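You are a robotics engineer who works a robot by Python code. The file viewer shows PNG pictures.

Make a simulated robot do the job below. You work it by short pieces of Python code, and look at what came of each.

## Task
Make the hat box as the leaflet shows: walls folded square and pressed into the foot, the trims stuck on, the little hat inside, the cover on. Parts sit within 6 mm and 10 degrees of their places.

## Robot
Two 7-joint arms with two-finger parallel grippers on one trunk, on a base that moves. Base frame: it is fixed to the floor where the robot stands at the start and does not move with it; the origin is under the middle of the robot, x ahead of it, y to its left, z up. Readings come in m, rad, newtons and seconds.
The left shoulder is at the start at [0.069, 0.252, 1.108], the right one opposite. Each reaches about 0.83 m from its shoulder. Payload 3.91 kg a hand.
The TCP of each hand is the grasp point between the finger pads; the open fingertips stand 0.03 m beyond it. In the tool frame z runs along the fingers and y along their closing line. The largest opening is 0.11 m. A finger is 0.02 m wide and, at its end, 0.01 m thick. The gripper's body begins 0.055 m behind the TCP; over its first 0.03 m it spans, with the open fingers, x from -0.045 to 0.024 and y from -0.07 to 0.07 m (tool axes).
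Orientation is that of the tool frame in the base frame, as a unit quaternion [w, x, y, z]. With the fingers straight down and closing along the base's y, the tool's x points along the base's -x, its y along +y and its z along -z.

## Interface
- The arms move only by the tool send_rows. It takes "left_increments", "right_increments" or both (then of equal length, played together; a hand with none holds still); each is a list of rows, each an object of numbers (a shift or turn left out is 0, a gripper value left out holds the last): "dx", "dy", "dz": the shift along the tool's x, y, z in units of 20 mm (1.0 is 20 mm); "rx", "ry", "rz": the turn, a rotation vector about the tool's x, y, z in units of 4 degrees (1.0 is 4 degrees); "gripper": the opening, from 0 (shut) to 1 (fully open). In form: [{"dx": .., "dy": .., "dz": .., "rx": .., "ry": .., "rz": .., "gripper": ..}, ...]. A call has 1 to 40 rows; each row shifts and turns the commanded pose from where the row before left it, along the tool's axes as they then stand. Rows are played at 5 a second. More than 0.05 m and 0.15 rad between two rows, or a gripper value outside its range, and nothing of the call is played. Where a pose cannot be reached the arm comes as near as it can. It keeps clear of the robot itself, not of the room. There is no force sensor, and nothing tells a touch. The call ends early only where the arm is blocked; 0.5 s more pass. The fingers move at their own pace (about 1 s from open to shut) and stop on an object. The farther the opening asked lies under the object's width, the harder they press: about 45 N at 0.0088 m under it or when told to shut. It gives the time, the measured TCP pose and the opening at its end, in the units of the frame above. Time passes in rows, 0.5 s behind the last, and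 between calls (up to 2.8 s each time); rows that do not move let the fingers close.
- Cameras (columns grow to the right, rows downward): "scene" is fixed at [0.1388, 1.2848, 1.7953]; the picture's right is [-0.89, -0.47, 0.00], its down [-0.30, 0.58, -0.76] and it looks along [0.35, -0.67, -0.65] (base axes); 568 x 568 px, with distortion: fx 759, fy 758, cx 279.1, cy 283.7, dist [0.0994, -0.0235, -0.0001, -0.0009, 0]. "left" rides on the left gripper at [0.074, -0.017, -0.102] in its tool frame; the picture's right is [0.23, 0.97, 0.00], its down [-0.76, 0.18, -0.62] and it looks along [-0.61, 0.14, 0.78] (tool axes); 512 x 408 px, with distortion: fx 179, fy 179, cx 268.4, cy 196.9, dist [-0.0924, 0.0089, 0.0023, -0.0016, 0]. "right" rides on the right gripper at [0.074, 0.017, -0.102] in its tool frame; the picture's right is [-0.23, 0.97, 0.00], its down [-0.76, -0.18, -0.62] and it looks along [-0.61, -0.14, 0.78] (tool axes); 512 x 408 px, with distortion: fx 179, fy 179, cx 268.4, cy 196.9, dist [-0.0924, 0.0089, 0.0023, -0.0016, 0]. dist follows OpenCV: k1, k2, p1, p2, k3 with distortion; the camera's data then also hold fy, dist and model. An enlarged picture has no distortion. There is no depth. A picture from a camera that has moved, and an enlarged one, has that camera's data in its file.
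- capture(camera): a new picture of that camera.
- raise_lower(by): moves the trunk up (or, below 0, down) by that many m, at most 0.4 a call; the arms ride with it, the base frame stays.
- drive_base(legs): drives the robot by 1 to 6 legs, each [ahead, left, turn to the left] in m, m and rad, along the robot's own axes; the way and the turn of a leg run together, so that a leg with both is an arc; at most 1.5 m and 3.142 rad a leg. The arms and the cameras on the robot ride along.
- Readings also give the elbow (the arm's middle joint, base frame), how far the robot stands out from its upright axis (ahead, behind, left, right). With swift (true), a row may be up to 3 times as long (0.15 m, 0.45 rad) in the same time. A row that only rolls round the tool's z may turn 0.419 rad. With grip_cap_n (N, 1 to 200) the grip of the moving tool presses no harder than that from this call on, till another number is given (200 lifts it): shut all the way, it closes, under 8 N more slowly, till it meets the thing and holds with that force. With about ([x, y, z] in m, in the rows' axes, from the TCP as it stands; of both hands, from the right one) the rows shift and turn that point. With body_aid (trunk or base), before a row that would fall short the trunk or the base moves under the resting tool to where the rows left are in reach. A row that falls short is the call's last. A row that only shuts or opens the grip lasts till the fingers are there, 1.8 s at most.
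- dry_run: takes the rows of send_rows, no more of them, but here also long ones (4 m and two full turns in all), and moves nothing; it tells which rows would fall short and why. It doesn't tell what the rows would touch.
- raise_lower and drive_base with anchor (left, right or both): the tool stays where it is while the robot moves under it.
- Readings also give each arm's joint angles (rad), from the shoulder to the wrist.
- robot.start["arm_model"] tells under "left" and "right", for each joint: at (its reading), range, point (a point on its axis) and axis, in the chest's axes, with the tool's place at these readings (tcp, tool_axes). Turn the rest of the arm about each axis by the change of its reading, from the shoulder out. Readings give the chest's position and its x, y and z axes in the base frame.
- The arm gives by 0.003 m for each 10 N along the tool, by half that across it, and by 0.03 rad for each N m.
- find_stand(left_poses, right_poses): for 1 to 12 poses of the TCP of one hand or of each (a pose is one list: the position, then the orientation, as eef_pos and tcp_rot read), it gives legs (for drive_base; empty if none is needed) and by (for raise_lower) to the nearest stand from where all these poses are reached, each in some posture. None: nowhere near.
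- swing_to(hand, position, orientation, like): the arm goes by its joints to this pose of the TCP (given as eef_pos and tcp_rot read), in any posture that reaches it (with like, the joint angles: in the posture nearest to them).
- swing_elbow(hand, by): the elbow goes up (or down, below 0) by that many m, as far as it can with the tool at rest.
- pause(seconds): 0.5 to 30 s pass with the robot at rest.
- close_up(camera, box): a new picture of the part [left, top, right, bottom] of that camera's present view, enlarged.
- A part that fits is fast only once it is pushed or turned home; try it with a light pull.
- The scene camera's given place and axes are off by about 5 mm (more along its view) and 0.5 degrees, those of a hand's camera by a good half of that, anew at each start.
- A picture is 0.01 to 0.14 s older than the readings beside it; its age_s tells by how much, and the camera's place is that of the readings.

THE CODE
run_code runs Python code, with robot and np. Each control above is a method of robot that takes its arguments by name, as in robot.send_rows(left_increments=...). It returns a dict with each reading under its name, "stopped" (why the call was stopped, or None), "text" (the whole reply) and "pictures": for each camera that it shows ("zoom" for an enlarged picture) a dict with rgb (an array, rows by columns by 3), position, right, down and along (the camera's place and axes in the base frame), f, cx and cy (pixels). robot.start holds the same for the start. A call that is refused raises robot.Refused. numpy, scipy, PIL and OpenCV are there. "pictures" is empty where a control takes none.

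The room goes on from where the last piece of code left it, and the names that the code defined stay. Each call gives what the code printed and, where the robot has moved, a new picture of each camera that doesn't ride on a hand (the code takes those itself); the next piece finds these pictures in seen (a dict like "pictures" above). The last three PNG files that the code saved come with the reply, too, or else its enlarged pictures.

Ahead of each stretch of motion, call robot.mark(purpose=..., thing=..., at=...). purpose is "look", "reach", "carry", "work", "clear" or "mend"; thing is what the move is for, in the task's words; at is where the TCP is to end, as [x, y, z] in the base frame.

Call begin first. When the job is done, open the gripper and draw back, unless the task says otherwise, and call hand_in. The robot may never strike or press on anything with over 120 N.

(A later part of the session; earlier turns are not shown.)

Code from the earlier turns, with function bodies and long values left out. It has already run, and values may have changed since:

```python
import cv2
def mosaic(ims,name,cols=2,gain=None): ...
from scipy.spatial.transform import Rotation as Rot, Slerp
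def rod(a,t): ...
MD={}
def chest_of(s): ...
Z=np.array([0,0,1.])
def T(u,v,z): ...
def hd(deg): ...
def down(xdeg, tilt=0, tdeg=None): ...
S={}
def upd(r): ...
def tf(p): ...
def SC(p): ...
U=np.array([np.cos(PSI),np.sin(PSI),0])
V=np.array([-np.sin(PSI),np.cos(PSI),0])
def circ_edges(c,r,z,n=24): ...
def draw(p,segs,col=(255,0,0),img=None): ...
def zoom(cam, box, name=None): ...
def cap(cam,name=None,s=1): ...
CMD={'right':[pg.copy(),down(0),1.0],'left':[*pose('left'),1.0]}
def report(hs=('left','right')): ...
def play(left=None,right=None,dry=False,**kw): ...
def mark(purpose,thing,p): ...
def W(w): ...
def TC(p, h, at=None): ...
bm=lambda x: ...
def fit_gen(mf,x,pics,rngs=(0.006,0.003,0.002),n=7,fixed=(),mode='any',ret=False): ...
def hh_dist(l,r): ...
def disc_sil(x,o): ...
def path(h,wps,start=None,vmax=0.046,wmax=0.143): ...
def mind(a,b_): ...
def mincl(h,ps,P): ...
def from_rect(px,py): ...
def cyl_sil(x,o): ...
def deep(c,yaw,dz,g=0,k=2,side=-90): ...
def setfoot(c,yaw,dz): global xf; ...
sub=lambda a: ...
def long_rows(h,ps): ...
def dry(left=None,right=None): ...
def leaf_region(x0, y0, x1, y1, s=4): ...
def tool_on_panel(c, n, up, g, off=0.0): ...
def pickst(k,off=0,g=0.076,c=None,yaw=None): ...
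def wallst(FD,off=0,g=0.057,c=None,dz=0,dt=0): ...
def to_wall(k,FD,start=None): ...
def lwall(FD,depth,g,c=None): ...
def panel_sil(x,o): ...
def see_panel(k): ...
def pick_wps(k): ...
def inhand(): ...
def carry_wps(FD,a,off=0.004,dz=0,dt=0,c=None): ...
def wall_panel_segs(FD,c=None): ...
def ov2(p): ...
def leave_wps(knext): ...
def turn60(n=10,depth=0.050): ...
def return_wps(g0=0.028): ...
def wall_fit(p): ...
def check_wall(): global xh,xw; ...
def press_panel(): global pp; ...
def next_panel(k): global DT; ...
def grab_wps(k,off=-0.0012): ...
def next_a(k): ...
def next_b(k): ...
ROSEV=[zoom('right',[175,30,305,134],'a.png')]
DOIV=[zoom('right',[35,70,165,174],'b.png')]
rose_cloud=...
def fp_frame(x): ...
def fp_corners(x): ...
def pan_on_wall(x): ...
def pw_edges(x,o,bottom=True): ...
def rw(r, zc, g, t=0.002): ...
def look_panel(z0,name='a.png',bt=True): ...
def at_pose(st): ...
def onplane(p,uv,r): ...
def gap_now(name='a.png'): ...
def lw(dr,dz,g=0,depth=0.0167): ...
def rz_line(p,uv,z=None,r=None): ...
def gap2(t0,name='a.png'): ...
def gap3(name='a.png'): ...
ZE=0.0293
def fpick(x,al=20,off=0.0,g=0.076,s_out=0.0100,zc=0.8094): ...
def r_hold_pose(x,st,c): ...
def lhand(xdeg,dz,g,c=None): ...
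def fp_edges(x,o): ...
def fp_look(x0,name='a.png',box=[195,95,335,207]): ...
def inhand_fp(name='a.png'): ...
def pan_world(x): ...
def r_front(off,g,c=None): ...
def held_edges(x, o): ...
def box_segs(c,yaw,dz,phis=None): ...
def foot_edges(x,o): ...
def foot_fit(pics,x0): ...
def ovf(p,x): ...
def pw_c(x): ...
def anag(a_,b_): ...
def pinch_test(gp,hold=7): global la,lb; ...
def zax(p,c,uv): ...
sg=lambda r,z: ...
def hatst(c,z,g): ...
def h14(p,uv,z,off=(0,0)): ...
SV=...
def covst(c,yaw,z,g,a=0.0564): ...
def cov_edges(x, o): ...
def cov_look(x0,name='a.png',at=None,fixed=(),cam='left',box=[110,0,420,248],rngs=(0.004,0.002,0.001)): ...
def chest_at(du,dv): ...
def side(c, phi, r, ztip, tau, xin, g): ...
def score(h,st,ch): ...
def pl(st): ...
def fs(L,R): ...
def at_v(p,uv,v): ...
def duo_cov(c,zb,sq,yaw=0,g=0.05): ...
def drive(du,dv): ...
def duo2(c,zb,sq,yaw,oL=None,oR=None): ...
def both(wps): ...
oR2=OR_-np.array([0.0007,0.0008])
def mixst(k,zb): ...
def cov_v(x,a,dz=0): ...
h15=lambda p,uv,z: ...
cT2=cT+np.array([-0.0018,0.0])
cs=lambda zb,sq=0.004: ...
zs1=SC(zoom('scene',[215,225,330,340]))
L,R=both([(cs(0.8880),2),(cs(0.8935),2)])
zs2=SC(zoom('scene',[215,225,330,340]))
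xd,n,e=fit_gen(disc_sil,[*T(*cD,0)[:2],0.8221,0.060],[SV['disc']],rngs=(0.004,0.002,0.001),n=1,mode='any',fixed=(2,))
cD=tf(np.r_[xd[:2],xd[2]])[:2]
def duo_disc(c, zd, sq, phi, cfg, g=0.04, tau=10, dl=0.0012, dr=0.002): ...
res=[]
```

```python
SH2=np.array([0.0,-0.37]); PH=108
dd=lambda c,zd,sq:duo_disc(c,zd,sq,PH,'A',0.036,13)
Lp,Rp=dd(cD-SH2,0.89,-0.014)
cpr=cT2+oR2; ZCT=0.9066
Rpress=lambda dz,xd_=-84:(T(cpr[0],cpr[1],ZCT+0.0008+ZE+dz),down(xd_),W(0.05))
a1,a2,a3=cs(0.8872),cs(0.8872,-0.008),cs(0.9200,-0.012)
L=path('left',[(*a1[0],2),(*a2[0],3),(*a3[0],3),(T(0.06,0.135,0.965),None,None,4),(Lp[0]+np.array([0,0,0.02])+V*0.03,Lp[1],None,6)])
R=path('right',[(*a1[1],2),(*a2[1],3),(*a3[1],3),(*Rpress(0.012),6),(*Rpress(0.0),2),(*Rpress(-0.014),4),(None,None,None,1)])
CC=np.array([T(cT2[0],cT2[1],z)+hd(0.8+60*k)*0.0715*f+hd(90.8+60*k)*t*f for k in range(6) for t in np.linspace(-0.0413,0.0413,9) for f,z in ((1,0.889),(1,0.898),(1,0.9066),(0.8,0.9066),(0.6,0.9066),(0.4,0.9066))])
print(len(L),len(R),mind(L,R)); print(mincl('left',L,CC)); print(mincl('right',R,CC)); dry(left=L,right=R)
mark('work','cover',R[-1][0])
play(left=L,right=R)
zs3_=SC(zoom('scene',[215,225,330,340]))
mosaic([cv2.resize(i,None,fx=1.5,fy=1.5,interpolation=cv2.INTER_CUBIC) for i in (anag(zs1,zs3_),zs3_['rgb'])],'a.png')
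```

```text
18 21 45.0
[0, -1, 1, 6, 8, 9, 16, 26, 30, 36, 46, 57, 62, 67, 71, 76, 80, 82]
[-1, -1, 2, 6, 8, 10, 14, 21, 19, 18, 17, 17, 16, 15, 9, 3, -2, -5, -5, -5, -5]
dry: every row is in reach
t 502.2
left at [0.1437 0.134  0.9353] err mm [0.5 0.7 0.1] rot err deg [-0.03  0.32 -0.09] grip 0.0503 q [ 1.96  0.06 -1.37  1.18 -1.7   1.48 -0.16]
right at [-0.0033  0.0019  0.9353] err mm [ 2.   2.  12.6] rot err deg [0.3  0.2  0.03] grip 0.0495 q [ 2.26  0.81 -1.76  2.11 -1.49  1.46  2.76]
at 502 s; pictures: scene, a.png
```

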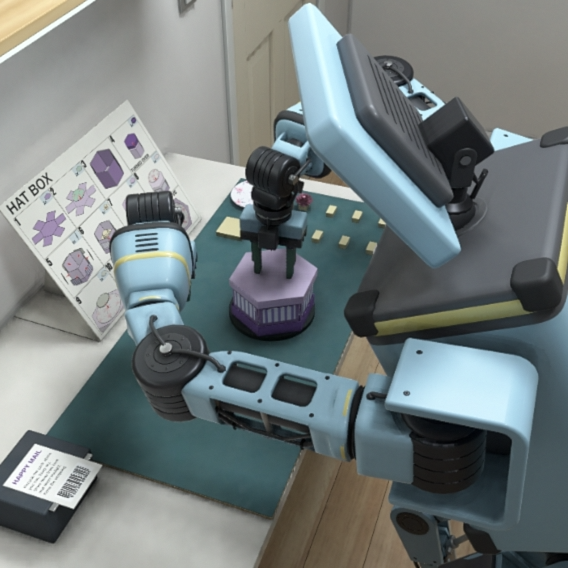

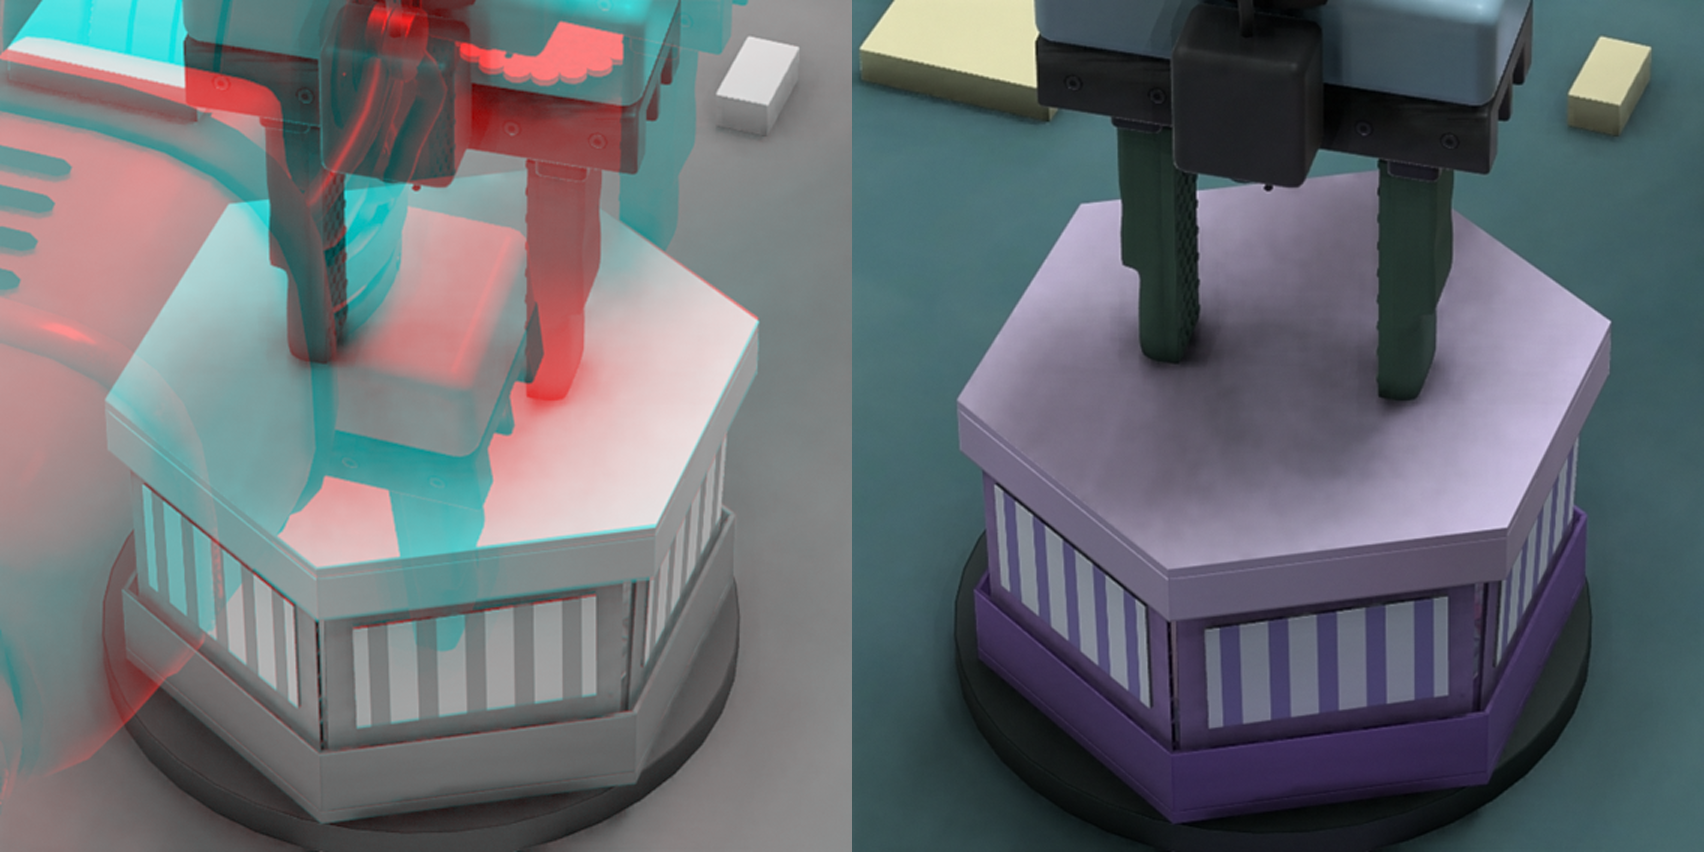

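```python
R=path('right',[(*Rpress(0.0),2),(*Rpress(0.02)[:2],W(0.036),2),(T(0.10,-0.035,0.955),None,None,5),(*Rp,6)]); R=[(p_,R_,W(0.05) if i<4 else W(0.036)) for i,(p_,R_,g_) in enumerate(R)]
L=path('left',[(None,None,W(0.036),1),(None,None,None,8),(*Lp,6)])
print(len(L),len(R),mind(L,R)); print(mincl('left',L,CC)); print(mincl('right',R,CC)); dry(left=L,right=R)
# clearance from the box while riding
print([min(mincl('left',[(Lp[0]+V*s,Lp[1],Lp[2])],CC)+mincl('right',[(Rp[0]+V*s,Rp[1],Rp[2])],CC)) for s in np.linspace(0,-0.37,12)])
mark('reach','white disc',dd(cD,0.8206,0)[1][0])
play(left=L,right=R)
zs4=SC(zoom('scene',[215,225,330,340]))
def drive(du,dv):
    c0=chest_of(S); hdg=np.arctan2(-c0[0][0,1],c0[0][1,1]); d=U*du+V*dv; c,s=np.cos(hdg),np.sin(hdg)
    r=upd(robot.drive_base(legs=[[float(c*d[0]+s*d[1]),float(-s*d[0]+c*d[1]),0.0]]))
    c1=chest_of(S); Mz=rod(Z,Rot.from_matrix(c1[0]@c0[0].T).as_rotvec()[2]); d=c1[1]-c0[1]; d[2]=0
    for h in CMD: CMD[h]=[c0[1]+d+Mz@(CMD[h][0]-c0[1]),Mz@CMD[h][1],CMD[h][2]]
    print('base moved',(tf(c1[1])-tf(c0[1])).round(4),np.degrees(Rot.from_matrix(Mz).as_rotvec()[2]).round(2),'t',S['t']); report()
drive(*SH2)
def disc_look(h,c,z,box,fixed=(3,),rngs=(0.005,0.002,0.001),mode='red',r=0.060):
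    zz=zoom(h,box); p=TC(zz,h); x,n,e=fit_gen(disc_sil,[*T(c[0],c[1],0)[:2],z,r],[p],rngs=rngs,n=1,mode=mode,fixed=fixed); o=tf(np.r_[x[:2],x[2]]); print(h,'disc',o.round(4),n,e)
    return o,draw(p,[(a_-(b_-a_)*3,b_+(b_-a_)*3) for a_,b_,_ in disc_sil(x,None)])
dL,i1=disc_look('left',cD,0.8221,[185,10,385,170]); dR,i2=disc_look('right',cD,0.8221,[195,120,355,248])
mosaic([cv2.resize(i,None,fx=1.5,fy=1.5,interpolation=cv2.INTER_CUBIC) for i in (i1,i2)],'a.png')
```

```text
15 15 47.1
[88, 88, 88, 88, 88, 88, 88, 88, 88, 86, 82, 77, 72, 68, 66]
[-5, 3, 15, 23, 23, 22, 22, 21, 22, 32, 48, 67, 83, 94, 95]
dry: every row is in reach
[66, 51, 46, 45, 45, 52, 67, 81, 104, 130, 156, 184]
t 506.7
left at [0.1444 0.1043 0.9153] err mm [1.2 1.1 0.1] rot err deg [-0.1   0.22  0.  ] grip 0.0367 q [ 1.95 -0.03 -1.4   1.09 -1.73  1.44 -0.17]
right at [ 0.1942 -0.0551  0.9179] err mm [-1.   1.7  0.6] rot err deg [ 0.12  0.19 -0.22] grip 0.0366 q [ 2.15  0.56 -1.73  1.21 -1.47  1.48  1.9 ]
base moved [-0.0012 -0.3661 -0.0004] -0.43 t 510.5
left at [ 0.1417 -0.266   0.9161] err mm [0.3 0.9 0.9] rot err deg [-0.05  0.22 -0.01] grip 0.0367 q [ 1.95 -0.03 -1.4   1.08 -1.73  1.44 -0.17]
right at [ 0.192  -0.4246  0.9176] err mm [-0.2  2.6  0.3] rot err deg [ 0.22  0.13 -0.34] grip 0.0366 q [ 2.15  0.56 -1.73  1.21 -1.47  1.48  1.9 ]
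left disc [ 0.1706 -0.3488  0.8213] 48 0.05
right disc [ 0.1708 -0.3503  0.8226] 20 0.06
at 511 s; pictures: scene, a.png
```

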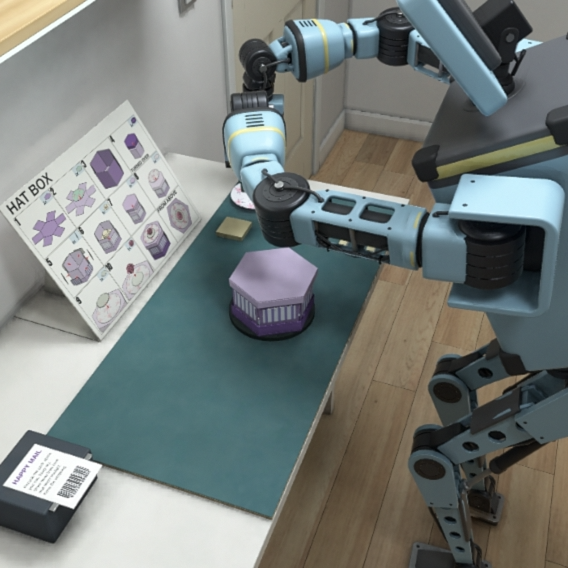

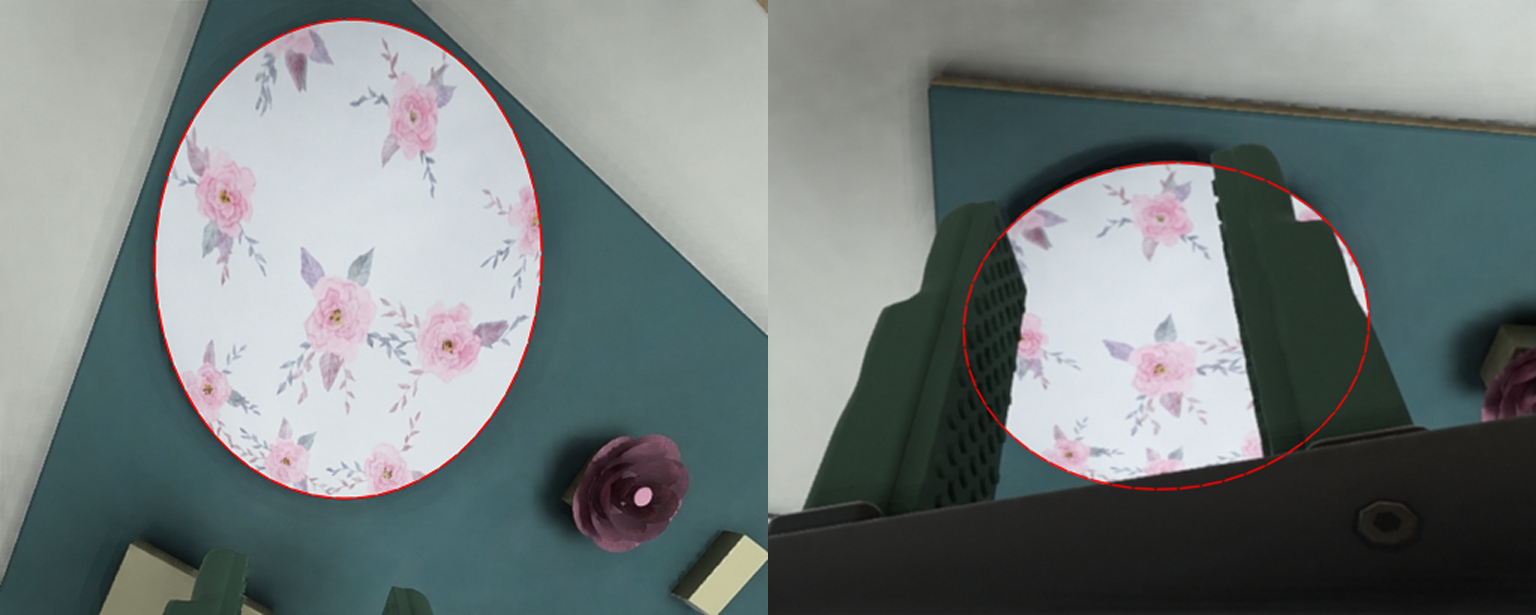

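```python
dOL=dL-np.r_[cD,0.8221]; dOR=dR-np.r_[cD,0.8221]; dOL[2]*=0.6; dOR[2]*=0.6
def dd2(c,zd,sq,oL=None,oR=None,dzR=0):
    oL=dOL if oL is None else oL; oR=dOR if oR is None else oR; c=np.array(c)
    return duo_disc(c+oL[:2],zd+oL[2],sq,PH,'A',0.036,13,0.0022,0.0028)[0],duo_disc(c+oR[:2],zd+oR[2]+dzR,sq,PH,'A',0.036,13,0.0022,0.0028)[1]
L,R=both([(dd2(cD,0.838,-0.008),4),(dd2(cD,0.8206,-0.006),3),(dd2(cD,0.8206,-0.001),2),(dd2(cD,0.8206,0.0032),3)]); dry(left=L,right=R)
play(left=L,right=R)
d1,i1=disc_look('left',dL,dL[2],[150,0,420,216])
mark('carry','white disc',dd2(cT2,0.914,0.003)[1][0])
L,R=both([(dd2(cD,0.8356,0.0032),3)]); play(left=L,right=R)
def tdisc_edges(x,o):
    M=rod(V,x[3])@rod(U,x[4]); c=T(*x[:3]); return [(c+M@(a_-c),c+M@(b_-c),M@n) for a_,b_,n in circ_edges(c[:2],0.060,c[2],48)]
def tdisc_look(x0,h='left',box=[150,0,420,216],rngs=(0.005,0.002,0.001),mode='red'):
    zz=zoom(h,box); p=TC(zz,h); x,n,e=fit_gen(tdisc_edges,x0,[p],rngs=rngs,n=1,mode=mode); print('disc',x[:3].round(4),np.degrees(x[3:]).round(1),n,e)
    return x,draw(p,[(a_-(b_-a_)*2,b_+(b_-a_)*2) for a_,b_,_ in tdisc_edges(x,None)])
d2,i2=tdisc_look(np.r_[d1+[0,0,0.015],0,0]); zr=zoom('right',[215,130,325,218])
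mosaic([cv2.resize(i,None,fx=1.5,fy=1.5,interpolation=cv2.INTER_CUBIC) for i in (i2,zr['rgb'])],'a.png')
```

```text
dry: every row is in reach
t 513.1
left at [ 0.1484 -0.2798  0.8439] err mm [-0.5  2.4 -0.4] rot err deg [-0.03  0.06 -0.25] grip 0.0367 q [ 1.85 -0.11 -1.45  0.93 -1.78  1.33 -0.23]
right at [ 0.1902 -0.413   0.8465] err mm [-0.3 -2.  -0.9] rot err deg [ 0.15  0.45 -0.16] grip 0.0366 q [ 2.04  0.52 -1.75  1.18 -1.53  1.37  1.92]
left disc [ 0.1711 -0.3505  0.8221] 39 0.05
t 514.2
left at [ 0.1501 -0.2803  0.8588] err mm [ 1.2  1.9 -0.5] rot err deg [-0.11 -0.3  -0.32] grip 0.0367 q [ 1.87 -0.1  -1.44  0.94 -1.77  1.35 -0.22]
right at [ 0.1919 -0.4125  0.8618] err mm [ 1.3 -1.5 -0.6] rot err deg [ 0.05  0.51 -0.16] grip 0.0366 q [ 2.06  0.52 -1.75  1.19 -1.52  1.4   1.92]
disc [ 0.1707 -0.3502  0.8372] [-0.7 -0.6] 31 0.07
at 514 s; pictures: scene, a.png
```

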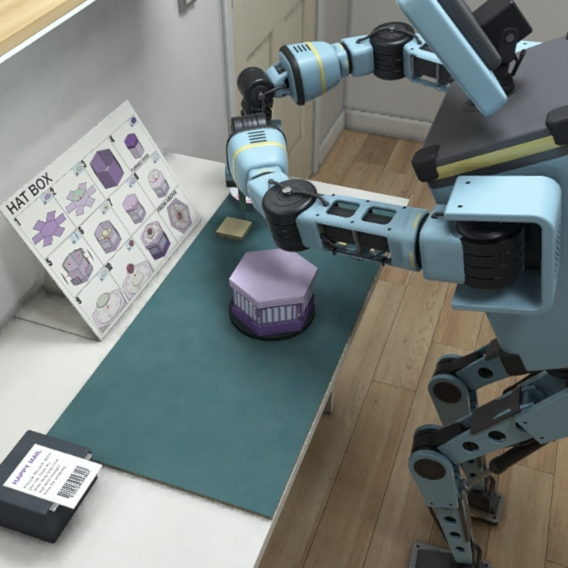

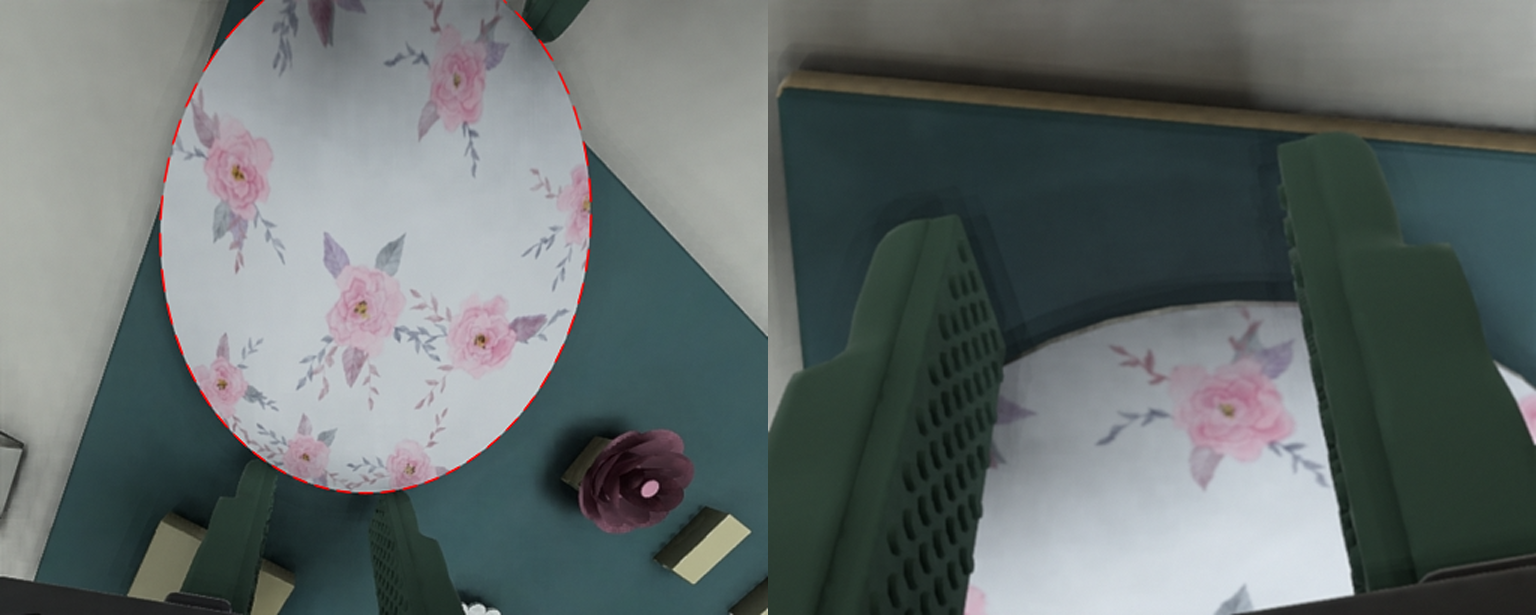

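```python
import inspect
report()
```

```text
left at [ 0.1501 -0.2803  0.8588] err mm [ 1.2  1.9 -0.5] rot err deg [-0.11 -0.3  -0.32] grip 0.0367 q [ 1.87 -0.1  -1.44  0.94 -1.77  1.35 -0.22]
right at [ 0.1919 -0.4125  0.8618] err mm [ 1.3 -1.5 -0.6] rot err deg [ 0.05  0.51 -0.16] grip 0.0366 q [ 2.06  0.52 -1.75  1.19 -1.52  1.4   1.92]
at 514 s; pictures: none, as the robot has not moved
```

```python
s=cap('scene') if True else None
print(type(s))
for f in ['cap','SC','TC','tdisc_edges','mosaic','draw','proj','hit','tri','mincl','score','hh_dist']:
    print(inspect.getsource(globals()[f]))
zs5=zoom('scene',[215,225,330,340],'a.png')
z_=zoom('scene',[180,170,420,410],'b.png')
```

```text
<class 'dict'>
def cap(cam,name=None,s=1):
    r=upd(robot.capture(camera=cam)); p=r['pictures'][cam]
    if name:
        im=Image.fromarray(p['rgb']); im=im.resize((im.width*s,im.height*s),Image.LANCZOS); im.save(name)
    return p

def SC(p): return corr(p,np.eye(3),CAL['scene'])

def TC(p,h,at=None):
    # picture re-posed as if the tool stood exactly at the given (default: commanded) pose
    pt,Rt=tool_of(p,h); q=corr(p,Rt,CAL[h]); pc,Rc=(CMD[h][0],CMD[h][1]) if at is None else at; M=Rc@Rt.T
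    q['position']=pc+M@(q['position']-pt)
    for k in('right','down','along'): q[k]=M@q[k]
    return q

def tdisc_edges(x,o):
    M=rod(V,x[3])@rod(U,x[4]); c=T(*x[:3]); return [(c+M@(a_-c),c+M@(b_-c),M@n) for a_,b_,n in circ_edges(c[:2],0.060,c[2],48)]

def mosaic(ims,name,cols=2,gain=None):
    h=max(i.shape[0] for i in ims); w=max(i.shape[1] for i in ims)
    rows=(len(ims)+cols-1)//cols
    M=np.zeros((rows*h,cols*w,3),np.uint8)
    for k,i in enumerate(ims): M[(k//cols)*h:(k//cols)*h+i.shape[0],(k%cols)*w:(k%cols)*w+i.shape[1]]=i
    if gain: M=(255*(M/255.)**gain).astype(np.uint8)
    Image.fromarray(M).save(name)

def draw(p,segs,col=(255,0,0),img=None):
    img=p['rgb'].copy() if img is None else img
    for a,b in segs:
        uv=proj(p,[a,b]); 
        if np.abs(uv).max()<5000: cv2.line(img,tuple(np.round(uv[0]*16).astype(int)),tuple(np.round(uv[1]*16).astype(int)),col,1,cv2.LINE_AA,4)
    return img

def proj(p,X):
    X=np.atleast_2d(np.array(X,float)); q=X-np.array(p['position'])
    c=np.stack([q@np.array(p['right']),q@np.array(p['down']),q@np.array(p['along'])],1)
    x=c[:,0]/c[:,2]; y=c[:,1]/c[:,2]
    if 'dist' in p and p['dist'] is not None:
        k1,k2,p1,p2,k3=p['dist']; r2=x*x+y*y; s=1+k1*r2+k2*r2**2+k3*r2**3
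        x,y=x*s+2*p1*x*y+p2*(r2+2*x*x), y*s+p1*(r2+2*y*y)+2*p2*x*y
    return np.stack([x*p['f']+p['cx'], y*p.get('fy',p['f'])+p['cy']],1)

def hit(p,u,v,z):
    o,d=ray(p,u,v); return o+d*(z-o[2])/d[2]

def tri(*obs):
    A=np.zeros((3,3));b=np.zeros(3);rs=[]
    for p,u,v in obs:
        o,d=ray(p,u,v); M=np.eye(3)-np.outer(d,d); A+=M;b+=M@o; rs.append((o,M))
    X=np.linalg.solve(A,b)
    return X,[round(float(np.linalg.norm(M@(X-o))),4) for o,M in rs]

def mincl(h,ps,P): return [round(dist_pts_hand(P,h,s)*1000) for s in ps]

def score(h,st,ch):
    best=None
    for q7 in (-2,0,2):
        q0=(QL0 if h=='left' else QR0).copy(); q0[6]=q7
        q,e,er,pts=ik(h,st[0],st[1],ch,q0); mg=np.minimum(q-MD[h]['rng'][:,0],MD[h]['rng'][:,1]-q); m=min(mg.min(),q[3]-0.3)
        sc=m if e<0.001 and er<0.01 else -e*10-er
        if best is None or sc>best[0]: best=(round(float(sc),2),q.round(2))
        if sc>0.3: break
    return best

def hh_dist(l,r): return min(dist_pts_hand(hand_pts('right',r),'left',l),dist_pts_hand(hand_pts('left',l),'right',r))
at 514 s; pictures: a.png, b.png
```

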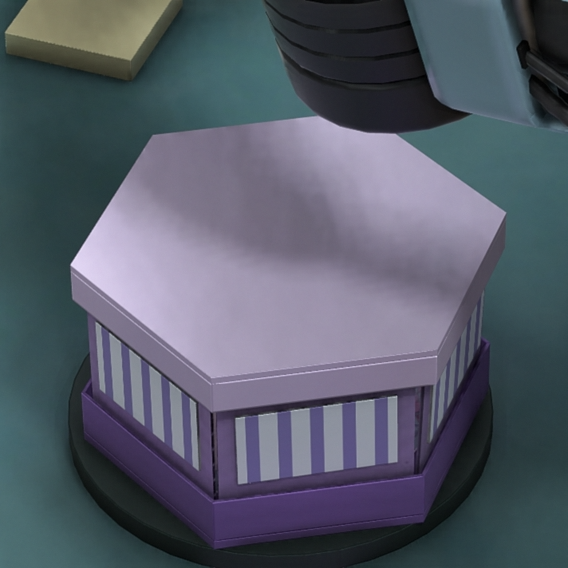

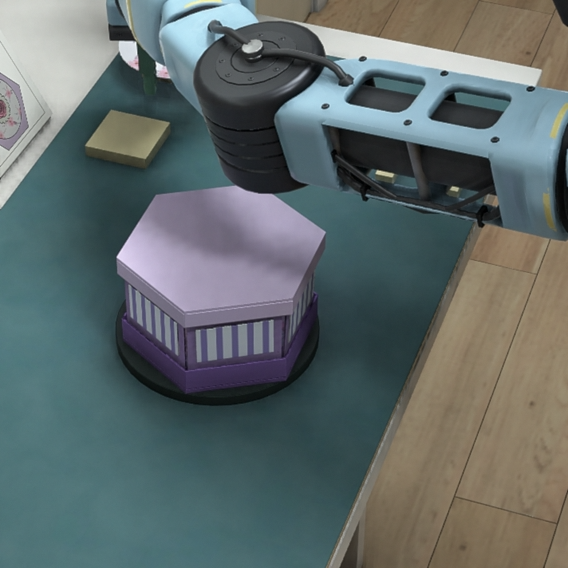

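```python
p=SC(zs5)
for fx in [(2,4,5),(4,5),()]:
    x,n,e=fit_gen(cov_edges,[-0.0055,0.002,0.9068,np.radians(0.8),0,0],[p],rngs=(0.003,0.0015,0.001),n=11,mode='any',fixed=fx); print(x[:3].round(4),np.degrees(x[3:]).round(2),n,e)
x,n,e=fit_gen(cov_edges,[-0.0055,0.002,0.9068,np.radians(0.8),0,0],[p],rngs=(0.003,0.0015,0.001),n=11,mode='any',fixed=(2,4,5))
mosaic([cv2.resize(draw(p,[e_[:2] for e_ in cov_edges(x,None)]),None,fx=1.6,fy=1.6,interpolation=cv2.INTER_CUBIC)],'a.png',cols=1)
print(dOL,dOR,PH,cD)
```

```text
[-0.0056  0.0022  0.9068] [0.76 0.   0.  ] 64 0.16
[-0.0069  0.0055  0.9097] [0.68 0.   0.  ] 64 0.06
[-0.0063  0.004   0.9084] [ 0.72 -0.09 -0.17] 64 0.05
[ 0.0004  0.0009 -0.0005] [ 0.0007 -0.0006  0.0003] 108 [ 0.1702 -0.3498]
at 514 s; pictures: a.png
```

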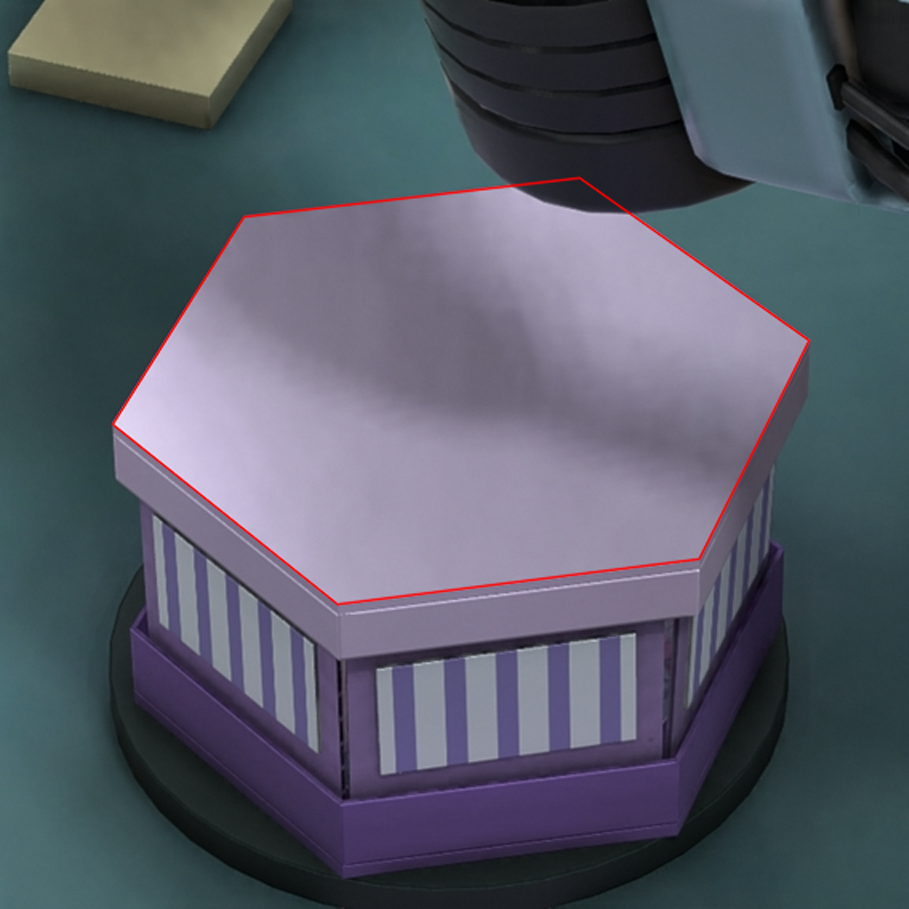

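```python
cC=np.array([-0.0060,0.0026])
N=28
def sm(s): s=np.clip(s,0,1); return s*s*(3-2*s)
L=[];R=[]
for i in range(1,N+1):
    s=i/N; c=cD+(cC-cD)*sm(s); z=0.8356+(0.930-0.8356)*sm(s/0.5)-0.008*sm((s-0.75)/0.25)
    l,r=dd2(c,z,0.0032); L.append(l); R.append(r)
print([round(float(np.linalg.norm(a[0]-b[0]))*1000) for a,b in zip([CMD['left']]+L[:-1],L)])
print(mincl('left',L,CC),mincl('right',R,CC)); print(mincl('left',L,rose_cloud),mincl('right',R,rose_cloud))
print([ (score('left',L[i],chest_of(S))[0],score('right',R[i],chest_of(S))[0]) for i in range(0,N,3)])
dry(left=L,right=R)
print(tf(CC.mean(0)),CC[:,2].max())
```

```text
[2, 6, 9, 12, 14, 16, 18, 19, 20, 21, 21, 21, 21, 21, 21, 21, 20, 20, 19, 18, 17, 15, 13, 11, 9, 7, 4, 2]
[186, 182, 177, 170, 161, 150, 138, 127, 116, 106, 99, 89, 70, 50, 31, 19, 18, 18, 18, 18, 18, 18, 17, 15, 13, 12, 11, 11] [334, 330, 324, 315, 305, 293, 280, 267, 252, 237, 222, 207, 191, 174, 153, 132, 112, 93, 75, 58, 43, 31, 23, 20, 18, 16, 15, 15]
[59, 61, 62, 64, 68, 76, 87, 101, 117, 134, 152, 170, 189, 207, 225, 243, 262, 280, 297, 314, 329, 343, 356, 366, 375, 381, 384, 385] [99, 96, 92, 85, 77, 71, 66, 65, 68, 73, 78, 86, 96, 107, 119, 132, 147, 162, 177, 193, 207, 220, 232, 240, 245, 248, 250, 251]
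[(0.3, 0.42), (0.39, 0.42), (0.53, 0.43), (0.5, 0.45), (0.47, 0.47), (0.47, 0.45), (0.42, 0.42), (0.33, 0.31), (0.28, 0.28), (0.26, 0.25)]
dry: every row is in reach
[-0.0068  0.0017  0.9022] 0.9066
at 514 s; pictures: scene
```

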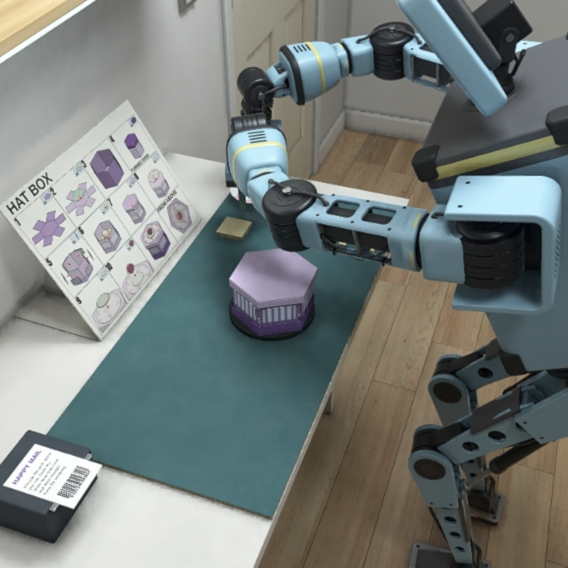

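```python
N=34
L=[];R=[]
for i in range(1,N+1):
    s=i/N; c=cD+(cC-cD)*sm(s); z=0.8356+(0.930-0.8356)*sm(s/0.5)-0.008*sm((s-0.75)/0.25)
    l,r=dd2(c,z,0.0032); L.append(l); R.append(r)
mark('carry','white disc',T(cC[0],cC[1],0.94))
play(left=L,right=R)
zs=zoom('scene',[215,225,330,340])
pl=cap('left'); pr=cap('right')
mosaic([zs['rgb'],pl['rgb'],pr['rgb']],'a.png',cols=2)
```

```text
t 521.3
left at [-0.0271  0.0722  0.9438] err mm [ 0.2  2.  -1.9] rot err deg [-0.01 -0.1  -0.15] grip 0.0365 q [ 1.81  1.15 -1.21  2.25 -1.54  1.51 -0.17]
right at [ 0.0147 -0.06    0.9472] err mm [ 0.3 -1.4 -1.6] rot err deg [0.17 0.7  0.1 ] grip 0.0369 q [ 2.22 -0.12 -1.67  1.37 -1.42  1.5   2.73]
at 521 s; pictures: scene, a.png
```

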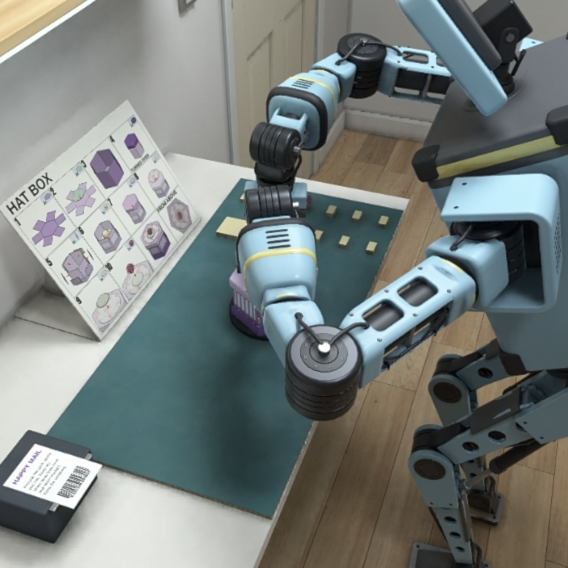

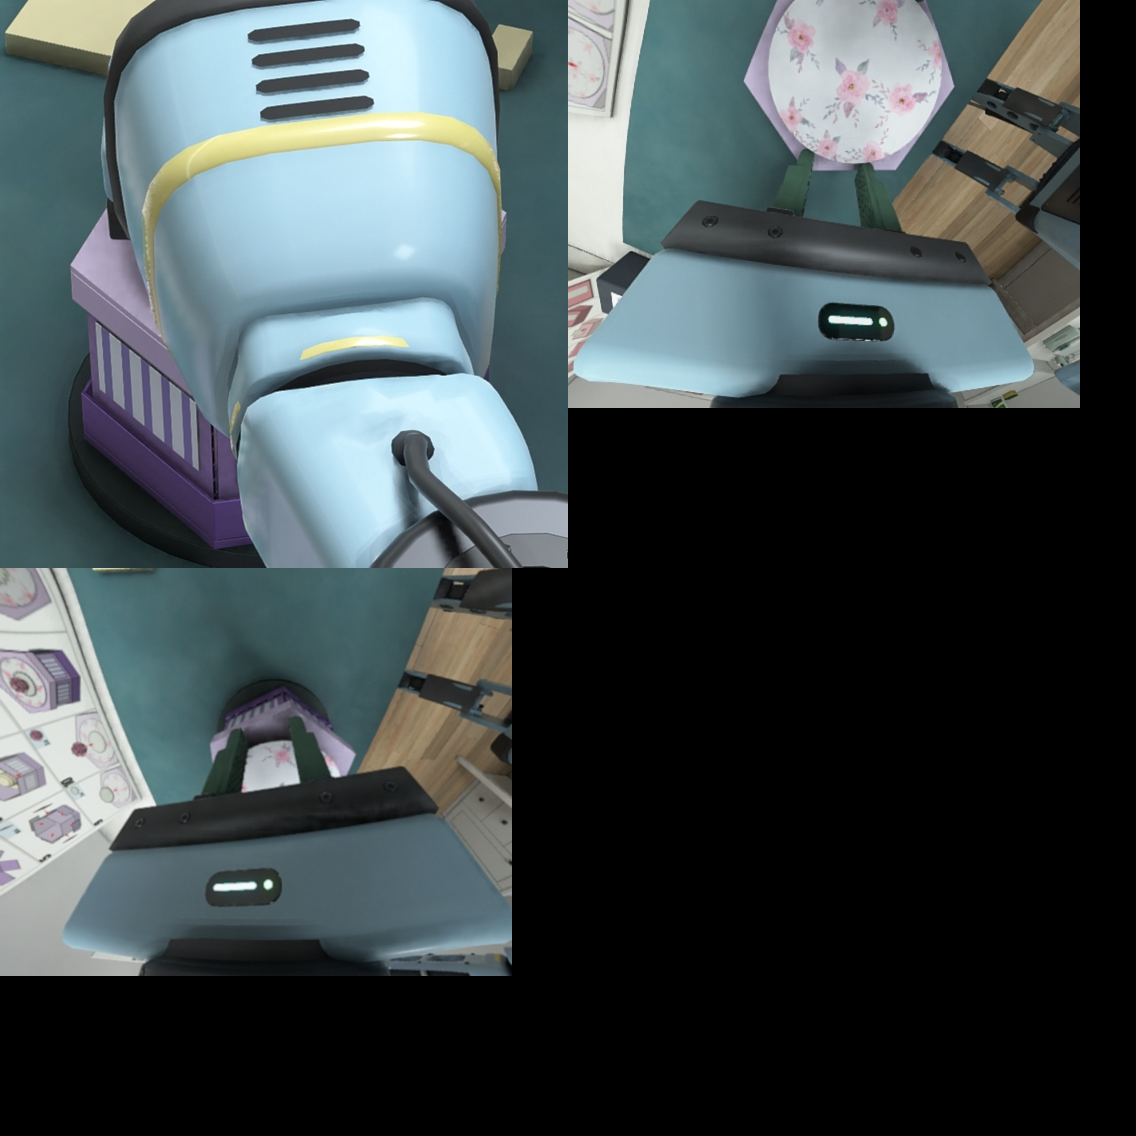

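```python
x,im=tdisc_look([cC[0],cC[1],0.9235,0,0])
z=zoom('left',[150,0,420,216]); p=TC(z,'left')
for fx in [(2,4,5),(4,5)]:
    xc,n,e=fit_gen(cov_edges,[-0.0055,0.002,0.908,np.radians(0.8),0,0],[p],rngs=(0.004,0.002,0.001),n=11,mode='any',fixed=fx); print(xc[:3].round(4),np.degrees(xc[3:]).round(2),n,e)
im2=draw(p,[e_[:2] for e_ in cov_edges(xc,None)],col=(0,255,0),img=im.copy())
mosaic([cv2.resize(im2,None,fx=2,fy=2,interpolation=cv2.INTER_CUBIC)],'a.png',cols=1)
print(tf(p['position']))
```

```text
disc [-0.0048  0.0005  0.9265] [3.7 4.3] 17 0.14
[-0.0042  0.0014  0.908 ] [0.63 0.   0.  ] 51 0.17
[-0.0042  0.0013  0.9084] [0.52 0.   0.  ] 51 0.04
[0.0022 0.0322 1.0614]
at 521 s; pictures: a.png
```

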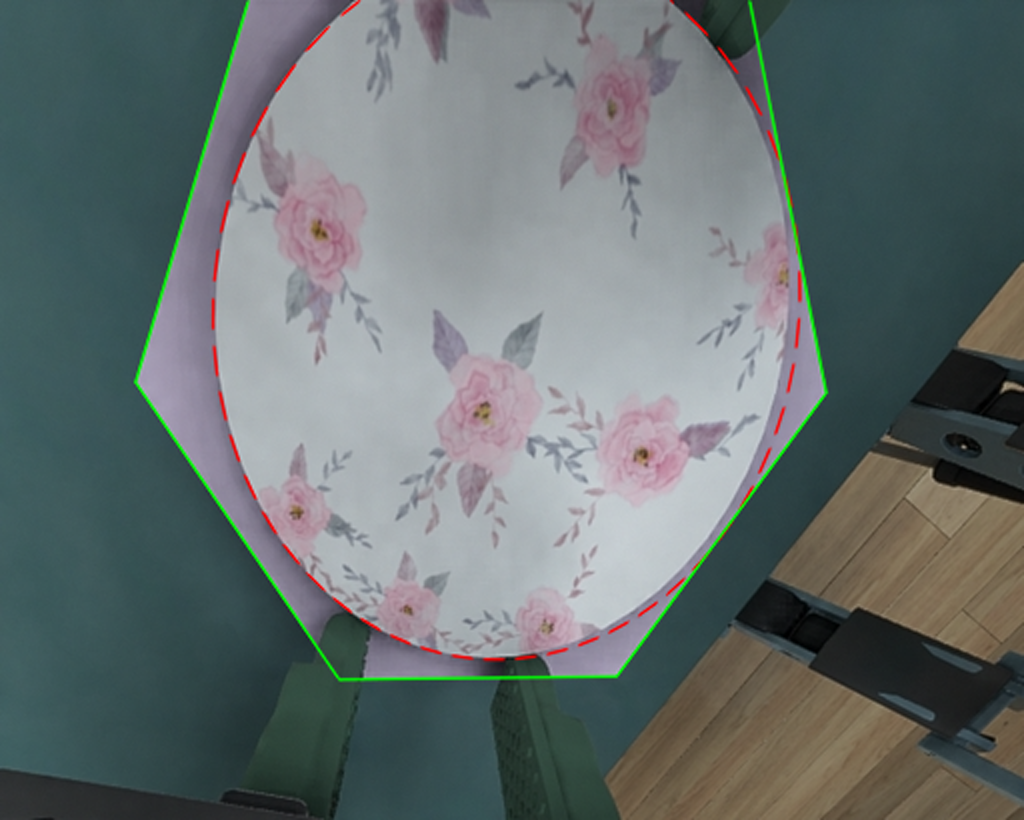

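```python
for fx in [(3,4),()]:
    x,n,e=fit_gen(tdisc_edges,[-0.0045,0.0020,0.9240,0,0],[p],rngs=(0.002,0.0015,0.001),n=1,mode='any',fixed=fx); print(x[:3].round(4),np.degrees(x[3:]).round(1),n,e)
im=draw(p,[(a_-(b_-a_)*2,b_+(b_-a_)*2) for a_,b_,_ in tdisc_edges(x,None)])
mosaic([cv2.resize(im,None,fx=2,fy=2,interpolation=cv2.INTER_CUBIC)],'a.png',cols=1)
```

```text
[-0.0054  0.002   0.9237] [0. 0.] 40 0.06
[-0.0058  0.0021  0.9237] [-0.8 -0.4] 40 0.05
at 521 s; pictures: a.png
```

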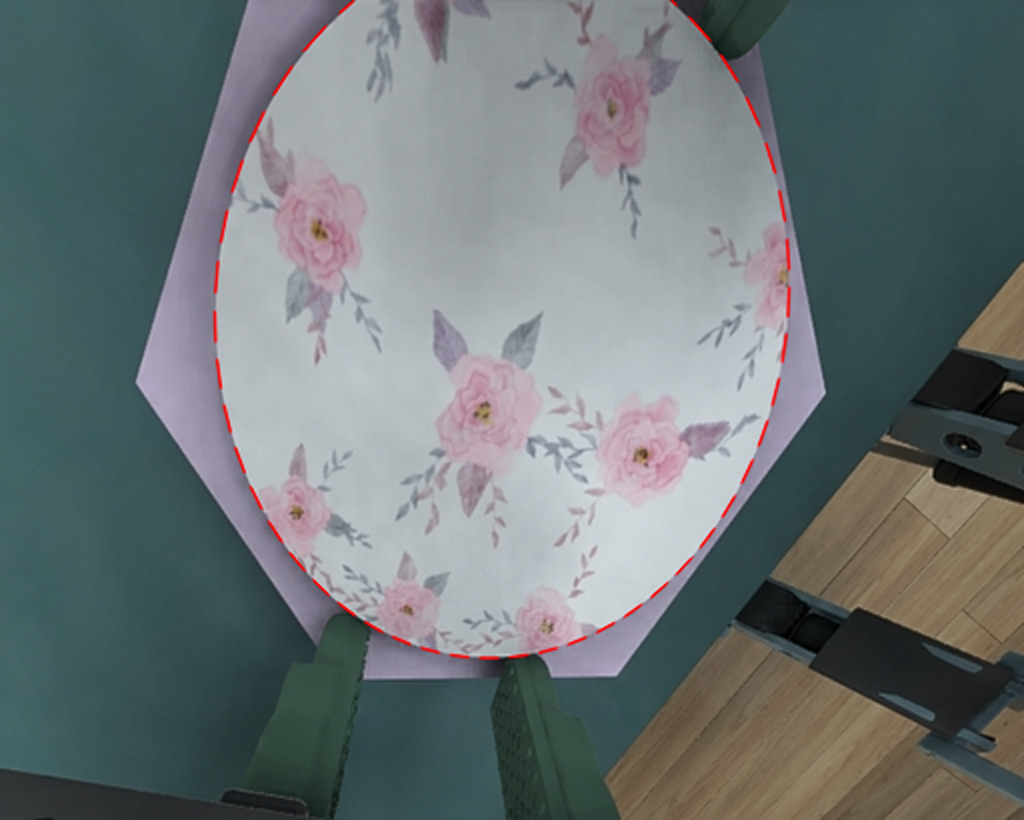

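```python
ch=chest_of(S)
for h in ('left','right'):
    print(h)
    for xd in (-110,-90,-72,-50,-30,0,30,60,90,120,180):
        print(xd,[score(h,(T(*p_),down(xd)),ch)[0] for p_ in ([-0.005,0.002,0.94],[-0.005,0.002,0.99],[0.055,-0.249,0.846],[0.055,-0.249,0.96],[0.052,-0.34,0.855],[0.052,-0.34,0.96])])
print(MD['right']['rng'].round(2).T, MD['left']['rng'].round(2).T)
print(type(SV['doily']),type(DOIV),type(SV['rose']),type(ROSEV))
```

```text
left
-110 [0.31, 0.28, 0.41, 0.33, 0.11, 0.11]
-90 [0.3, 0.28, 0.41, 0.32, 0.11, 0.11]
-72 [0.34, 0.28, 0.4, 0.31, 0.11, 0.11]
-50 [0.33, 0.27, 0.39, 0.31, 0.11, 0.11]
-30 [0.32, 0.27, 0.37, 0.3, 0.11, 0.11]
0 [0.31, 0.27, 0.35, 0.33, 0.11, 0.11]
30 [0.3, 0.26, 0.41, 0.32, 0.11, 0.11]
60 [0.33, 0.25, 0.39, 0.31, 0.11, 0.11]
90 [0.13, 0.12, 0.11, 0.06, 0.11, 0.11]
120 [0.12, 0.12, 0.17, 0.19, 0.1, 0.11]
180 [0.33, 0.28, 0.41, 0.31, 0.11, 0.11]
right
-110 [0.09, 0.08, -0.05, 0.06, -0.03, 0.05]
-90 [-0.04, 0.05, 0.17, 0.25, 0.26, 0.34]
-72 [0.07, 0.07, 0.38, 0.4, 0.35, 0.37]
-50 [0.07, 0.08, 0.42, 0.43, 0.39, 0.41]
-30 [0.07, 0.08, 0.45, 0.46, 0.42, 0.44]
0 [0.08, 0.08, 0.5, 0.32, 0.47, 0.48]
30 [0.08, 0.08, 0.36, 0.38, 0.32, 0.35]
60 [0.08, 0.08, 0.41, 0.43, 0.38, 0.4]
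90 [0.09, 0.09, 0.46, 0.47, 0.43, 0.44]
120 [0.08, 0.08, 0.51, 0.51, 0.48, 0.48]
180 [0.09, 0.08, 0.58, 0.58, 0.56, 0.56]
[[-1.15 -0.4  -2.57  0.03 -2.86 -2.01 -3.  ]
 [ 2.97  2.57  2.57  2.51  2.86  2.01  3.  ]] [[-1.15 -0.4  -2.57  0.03 -2.86 -2.01 -3.  ]
 [ 2.97  2.57  2.57  2.51  2.86  2.01  3.  ]]
<class 'dict'> <class 'list'> <class 'dict'> <class 'list'>
at 521 s; pictures: none, as the robot has not moved
```

```python
cE=cC+np.array([0.0013,-0.0007])
mark('carry','white disc',T(cE[0],cE[1],0.936))
L,R=both([(dd2(cE,0.9152,0.0032,dzR=-0.003),5),(dd2(cE,0.9152,0.0032,dzR=-0.003),1),(dd2(cE,0.9152,-0.0005,dzR=-0.003),3),(dd2(cE,0.9156,-0.005,dzR=-0.003),3)])
play(left=L,right=R)
z=zoom('left',[150,0,420,216]); p=TC(z,'left')
xc,n,e=fit_gen(cov_edges,[-0.0045,0.0015,0.908,np.radians(0.8),0,0],[p],rngs=(0.003,0.002,0.001),n=11,mode='any',fixed=(4,5)); print(xc[:3].round(4),np.degrees(xc[3:]).round(2),n,e)
x,n,e=fit_gen(tdisc_edges,[-0.0045,0.0015,0.9100,0,0],[p],rngs=(0.003,0.0015,0.001),n=1,mode='any',fixed=(3,4)); print(x[:3].round(4),np.degrees(x[3:]).round(1),n,e)
im=draw(p,[(a_-(b_-a_)*2,b_+(b_-a_)*2) for a_,b_,_ in tdisc_edges(x,None)])
mosaic([cv2.resize(im,None,fx=2,fy=2,interpolation=cv2.INTER_CUBIC)],'a.png',cols=1)
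```

```text
t 524.1
left at [-0.028   0.0782  0.937 ] err mm [ 0.5  0.9 -2.3] rot err deg [-0.03  0.32 -0.09] grip 0.0365 q [ 1.81  1.18 -1.24  2.25 -1.55  1.47 -0.2 ]
right at [ 0.0159 -0.0664  0.9387] err mm [-2.3  0.7 -0.7] rot err deg [-0.04  0.16 -0.32] grip 0.0367 q [ 2.2  -0.1  -1.68  1.39 -1.43  1.48  2.72]
[-0.0051  0.003   0.9077] [0.56 0.   0.  ] 48 0.07
[-0.0057  0.0029  0.908 ] [0. 0.] 37 0.07
at 524 s; pictures: scene, a.png
```

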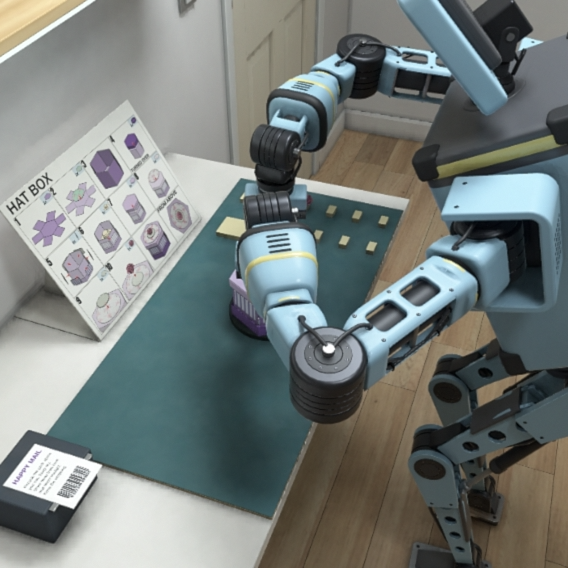

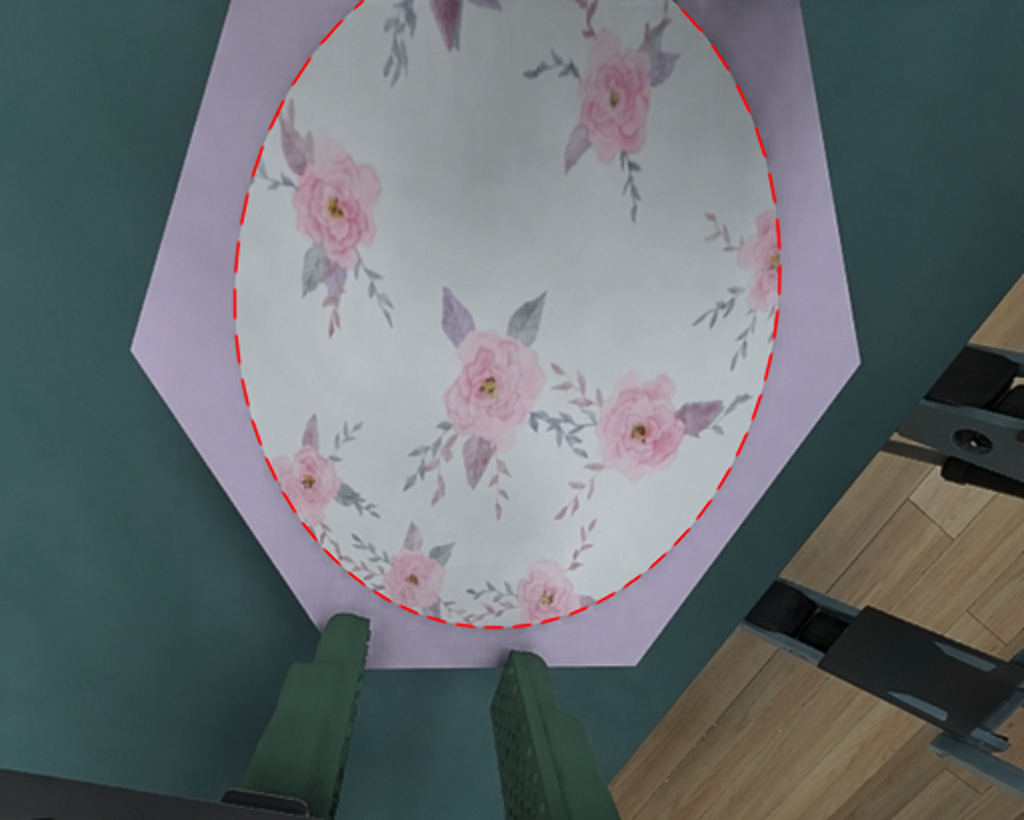

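```python
print(len(DOIV),len(ROSEV))
ims=[SV['doily']['rgb'],SV['rose']['rgb']]+[v['rgb'] for v in DOIV]+[v['rgb'] for v in ROSEV]
for v in [SV['doily'],SV['rose']]+DOIV+ROSEV: print(tf(v['position']).round(3),v['rgb'].shape,round(v['f']))
mosaic(ims,'a.png',cols=3)
zl=zoom('scene',[0,90,260,350],'b.png')
```

```text
1 2
[-0.396  1.008  1.799] (568, 568, 3) 10273
[-0.396  1.008  1.799] (568, 568, 3) 10770
[ 0.088 -0.366  0.928] (410, 512, 3) 484
[ 0.088 -0.366  0.928] (410, 512, 3) 579
[-0.396  1.008  1.799] (568, 568, 3) 10792
at 524 s; pictures: a.png, b.png
```

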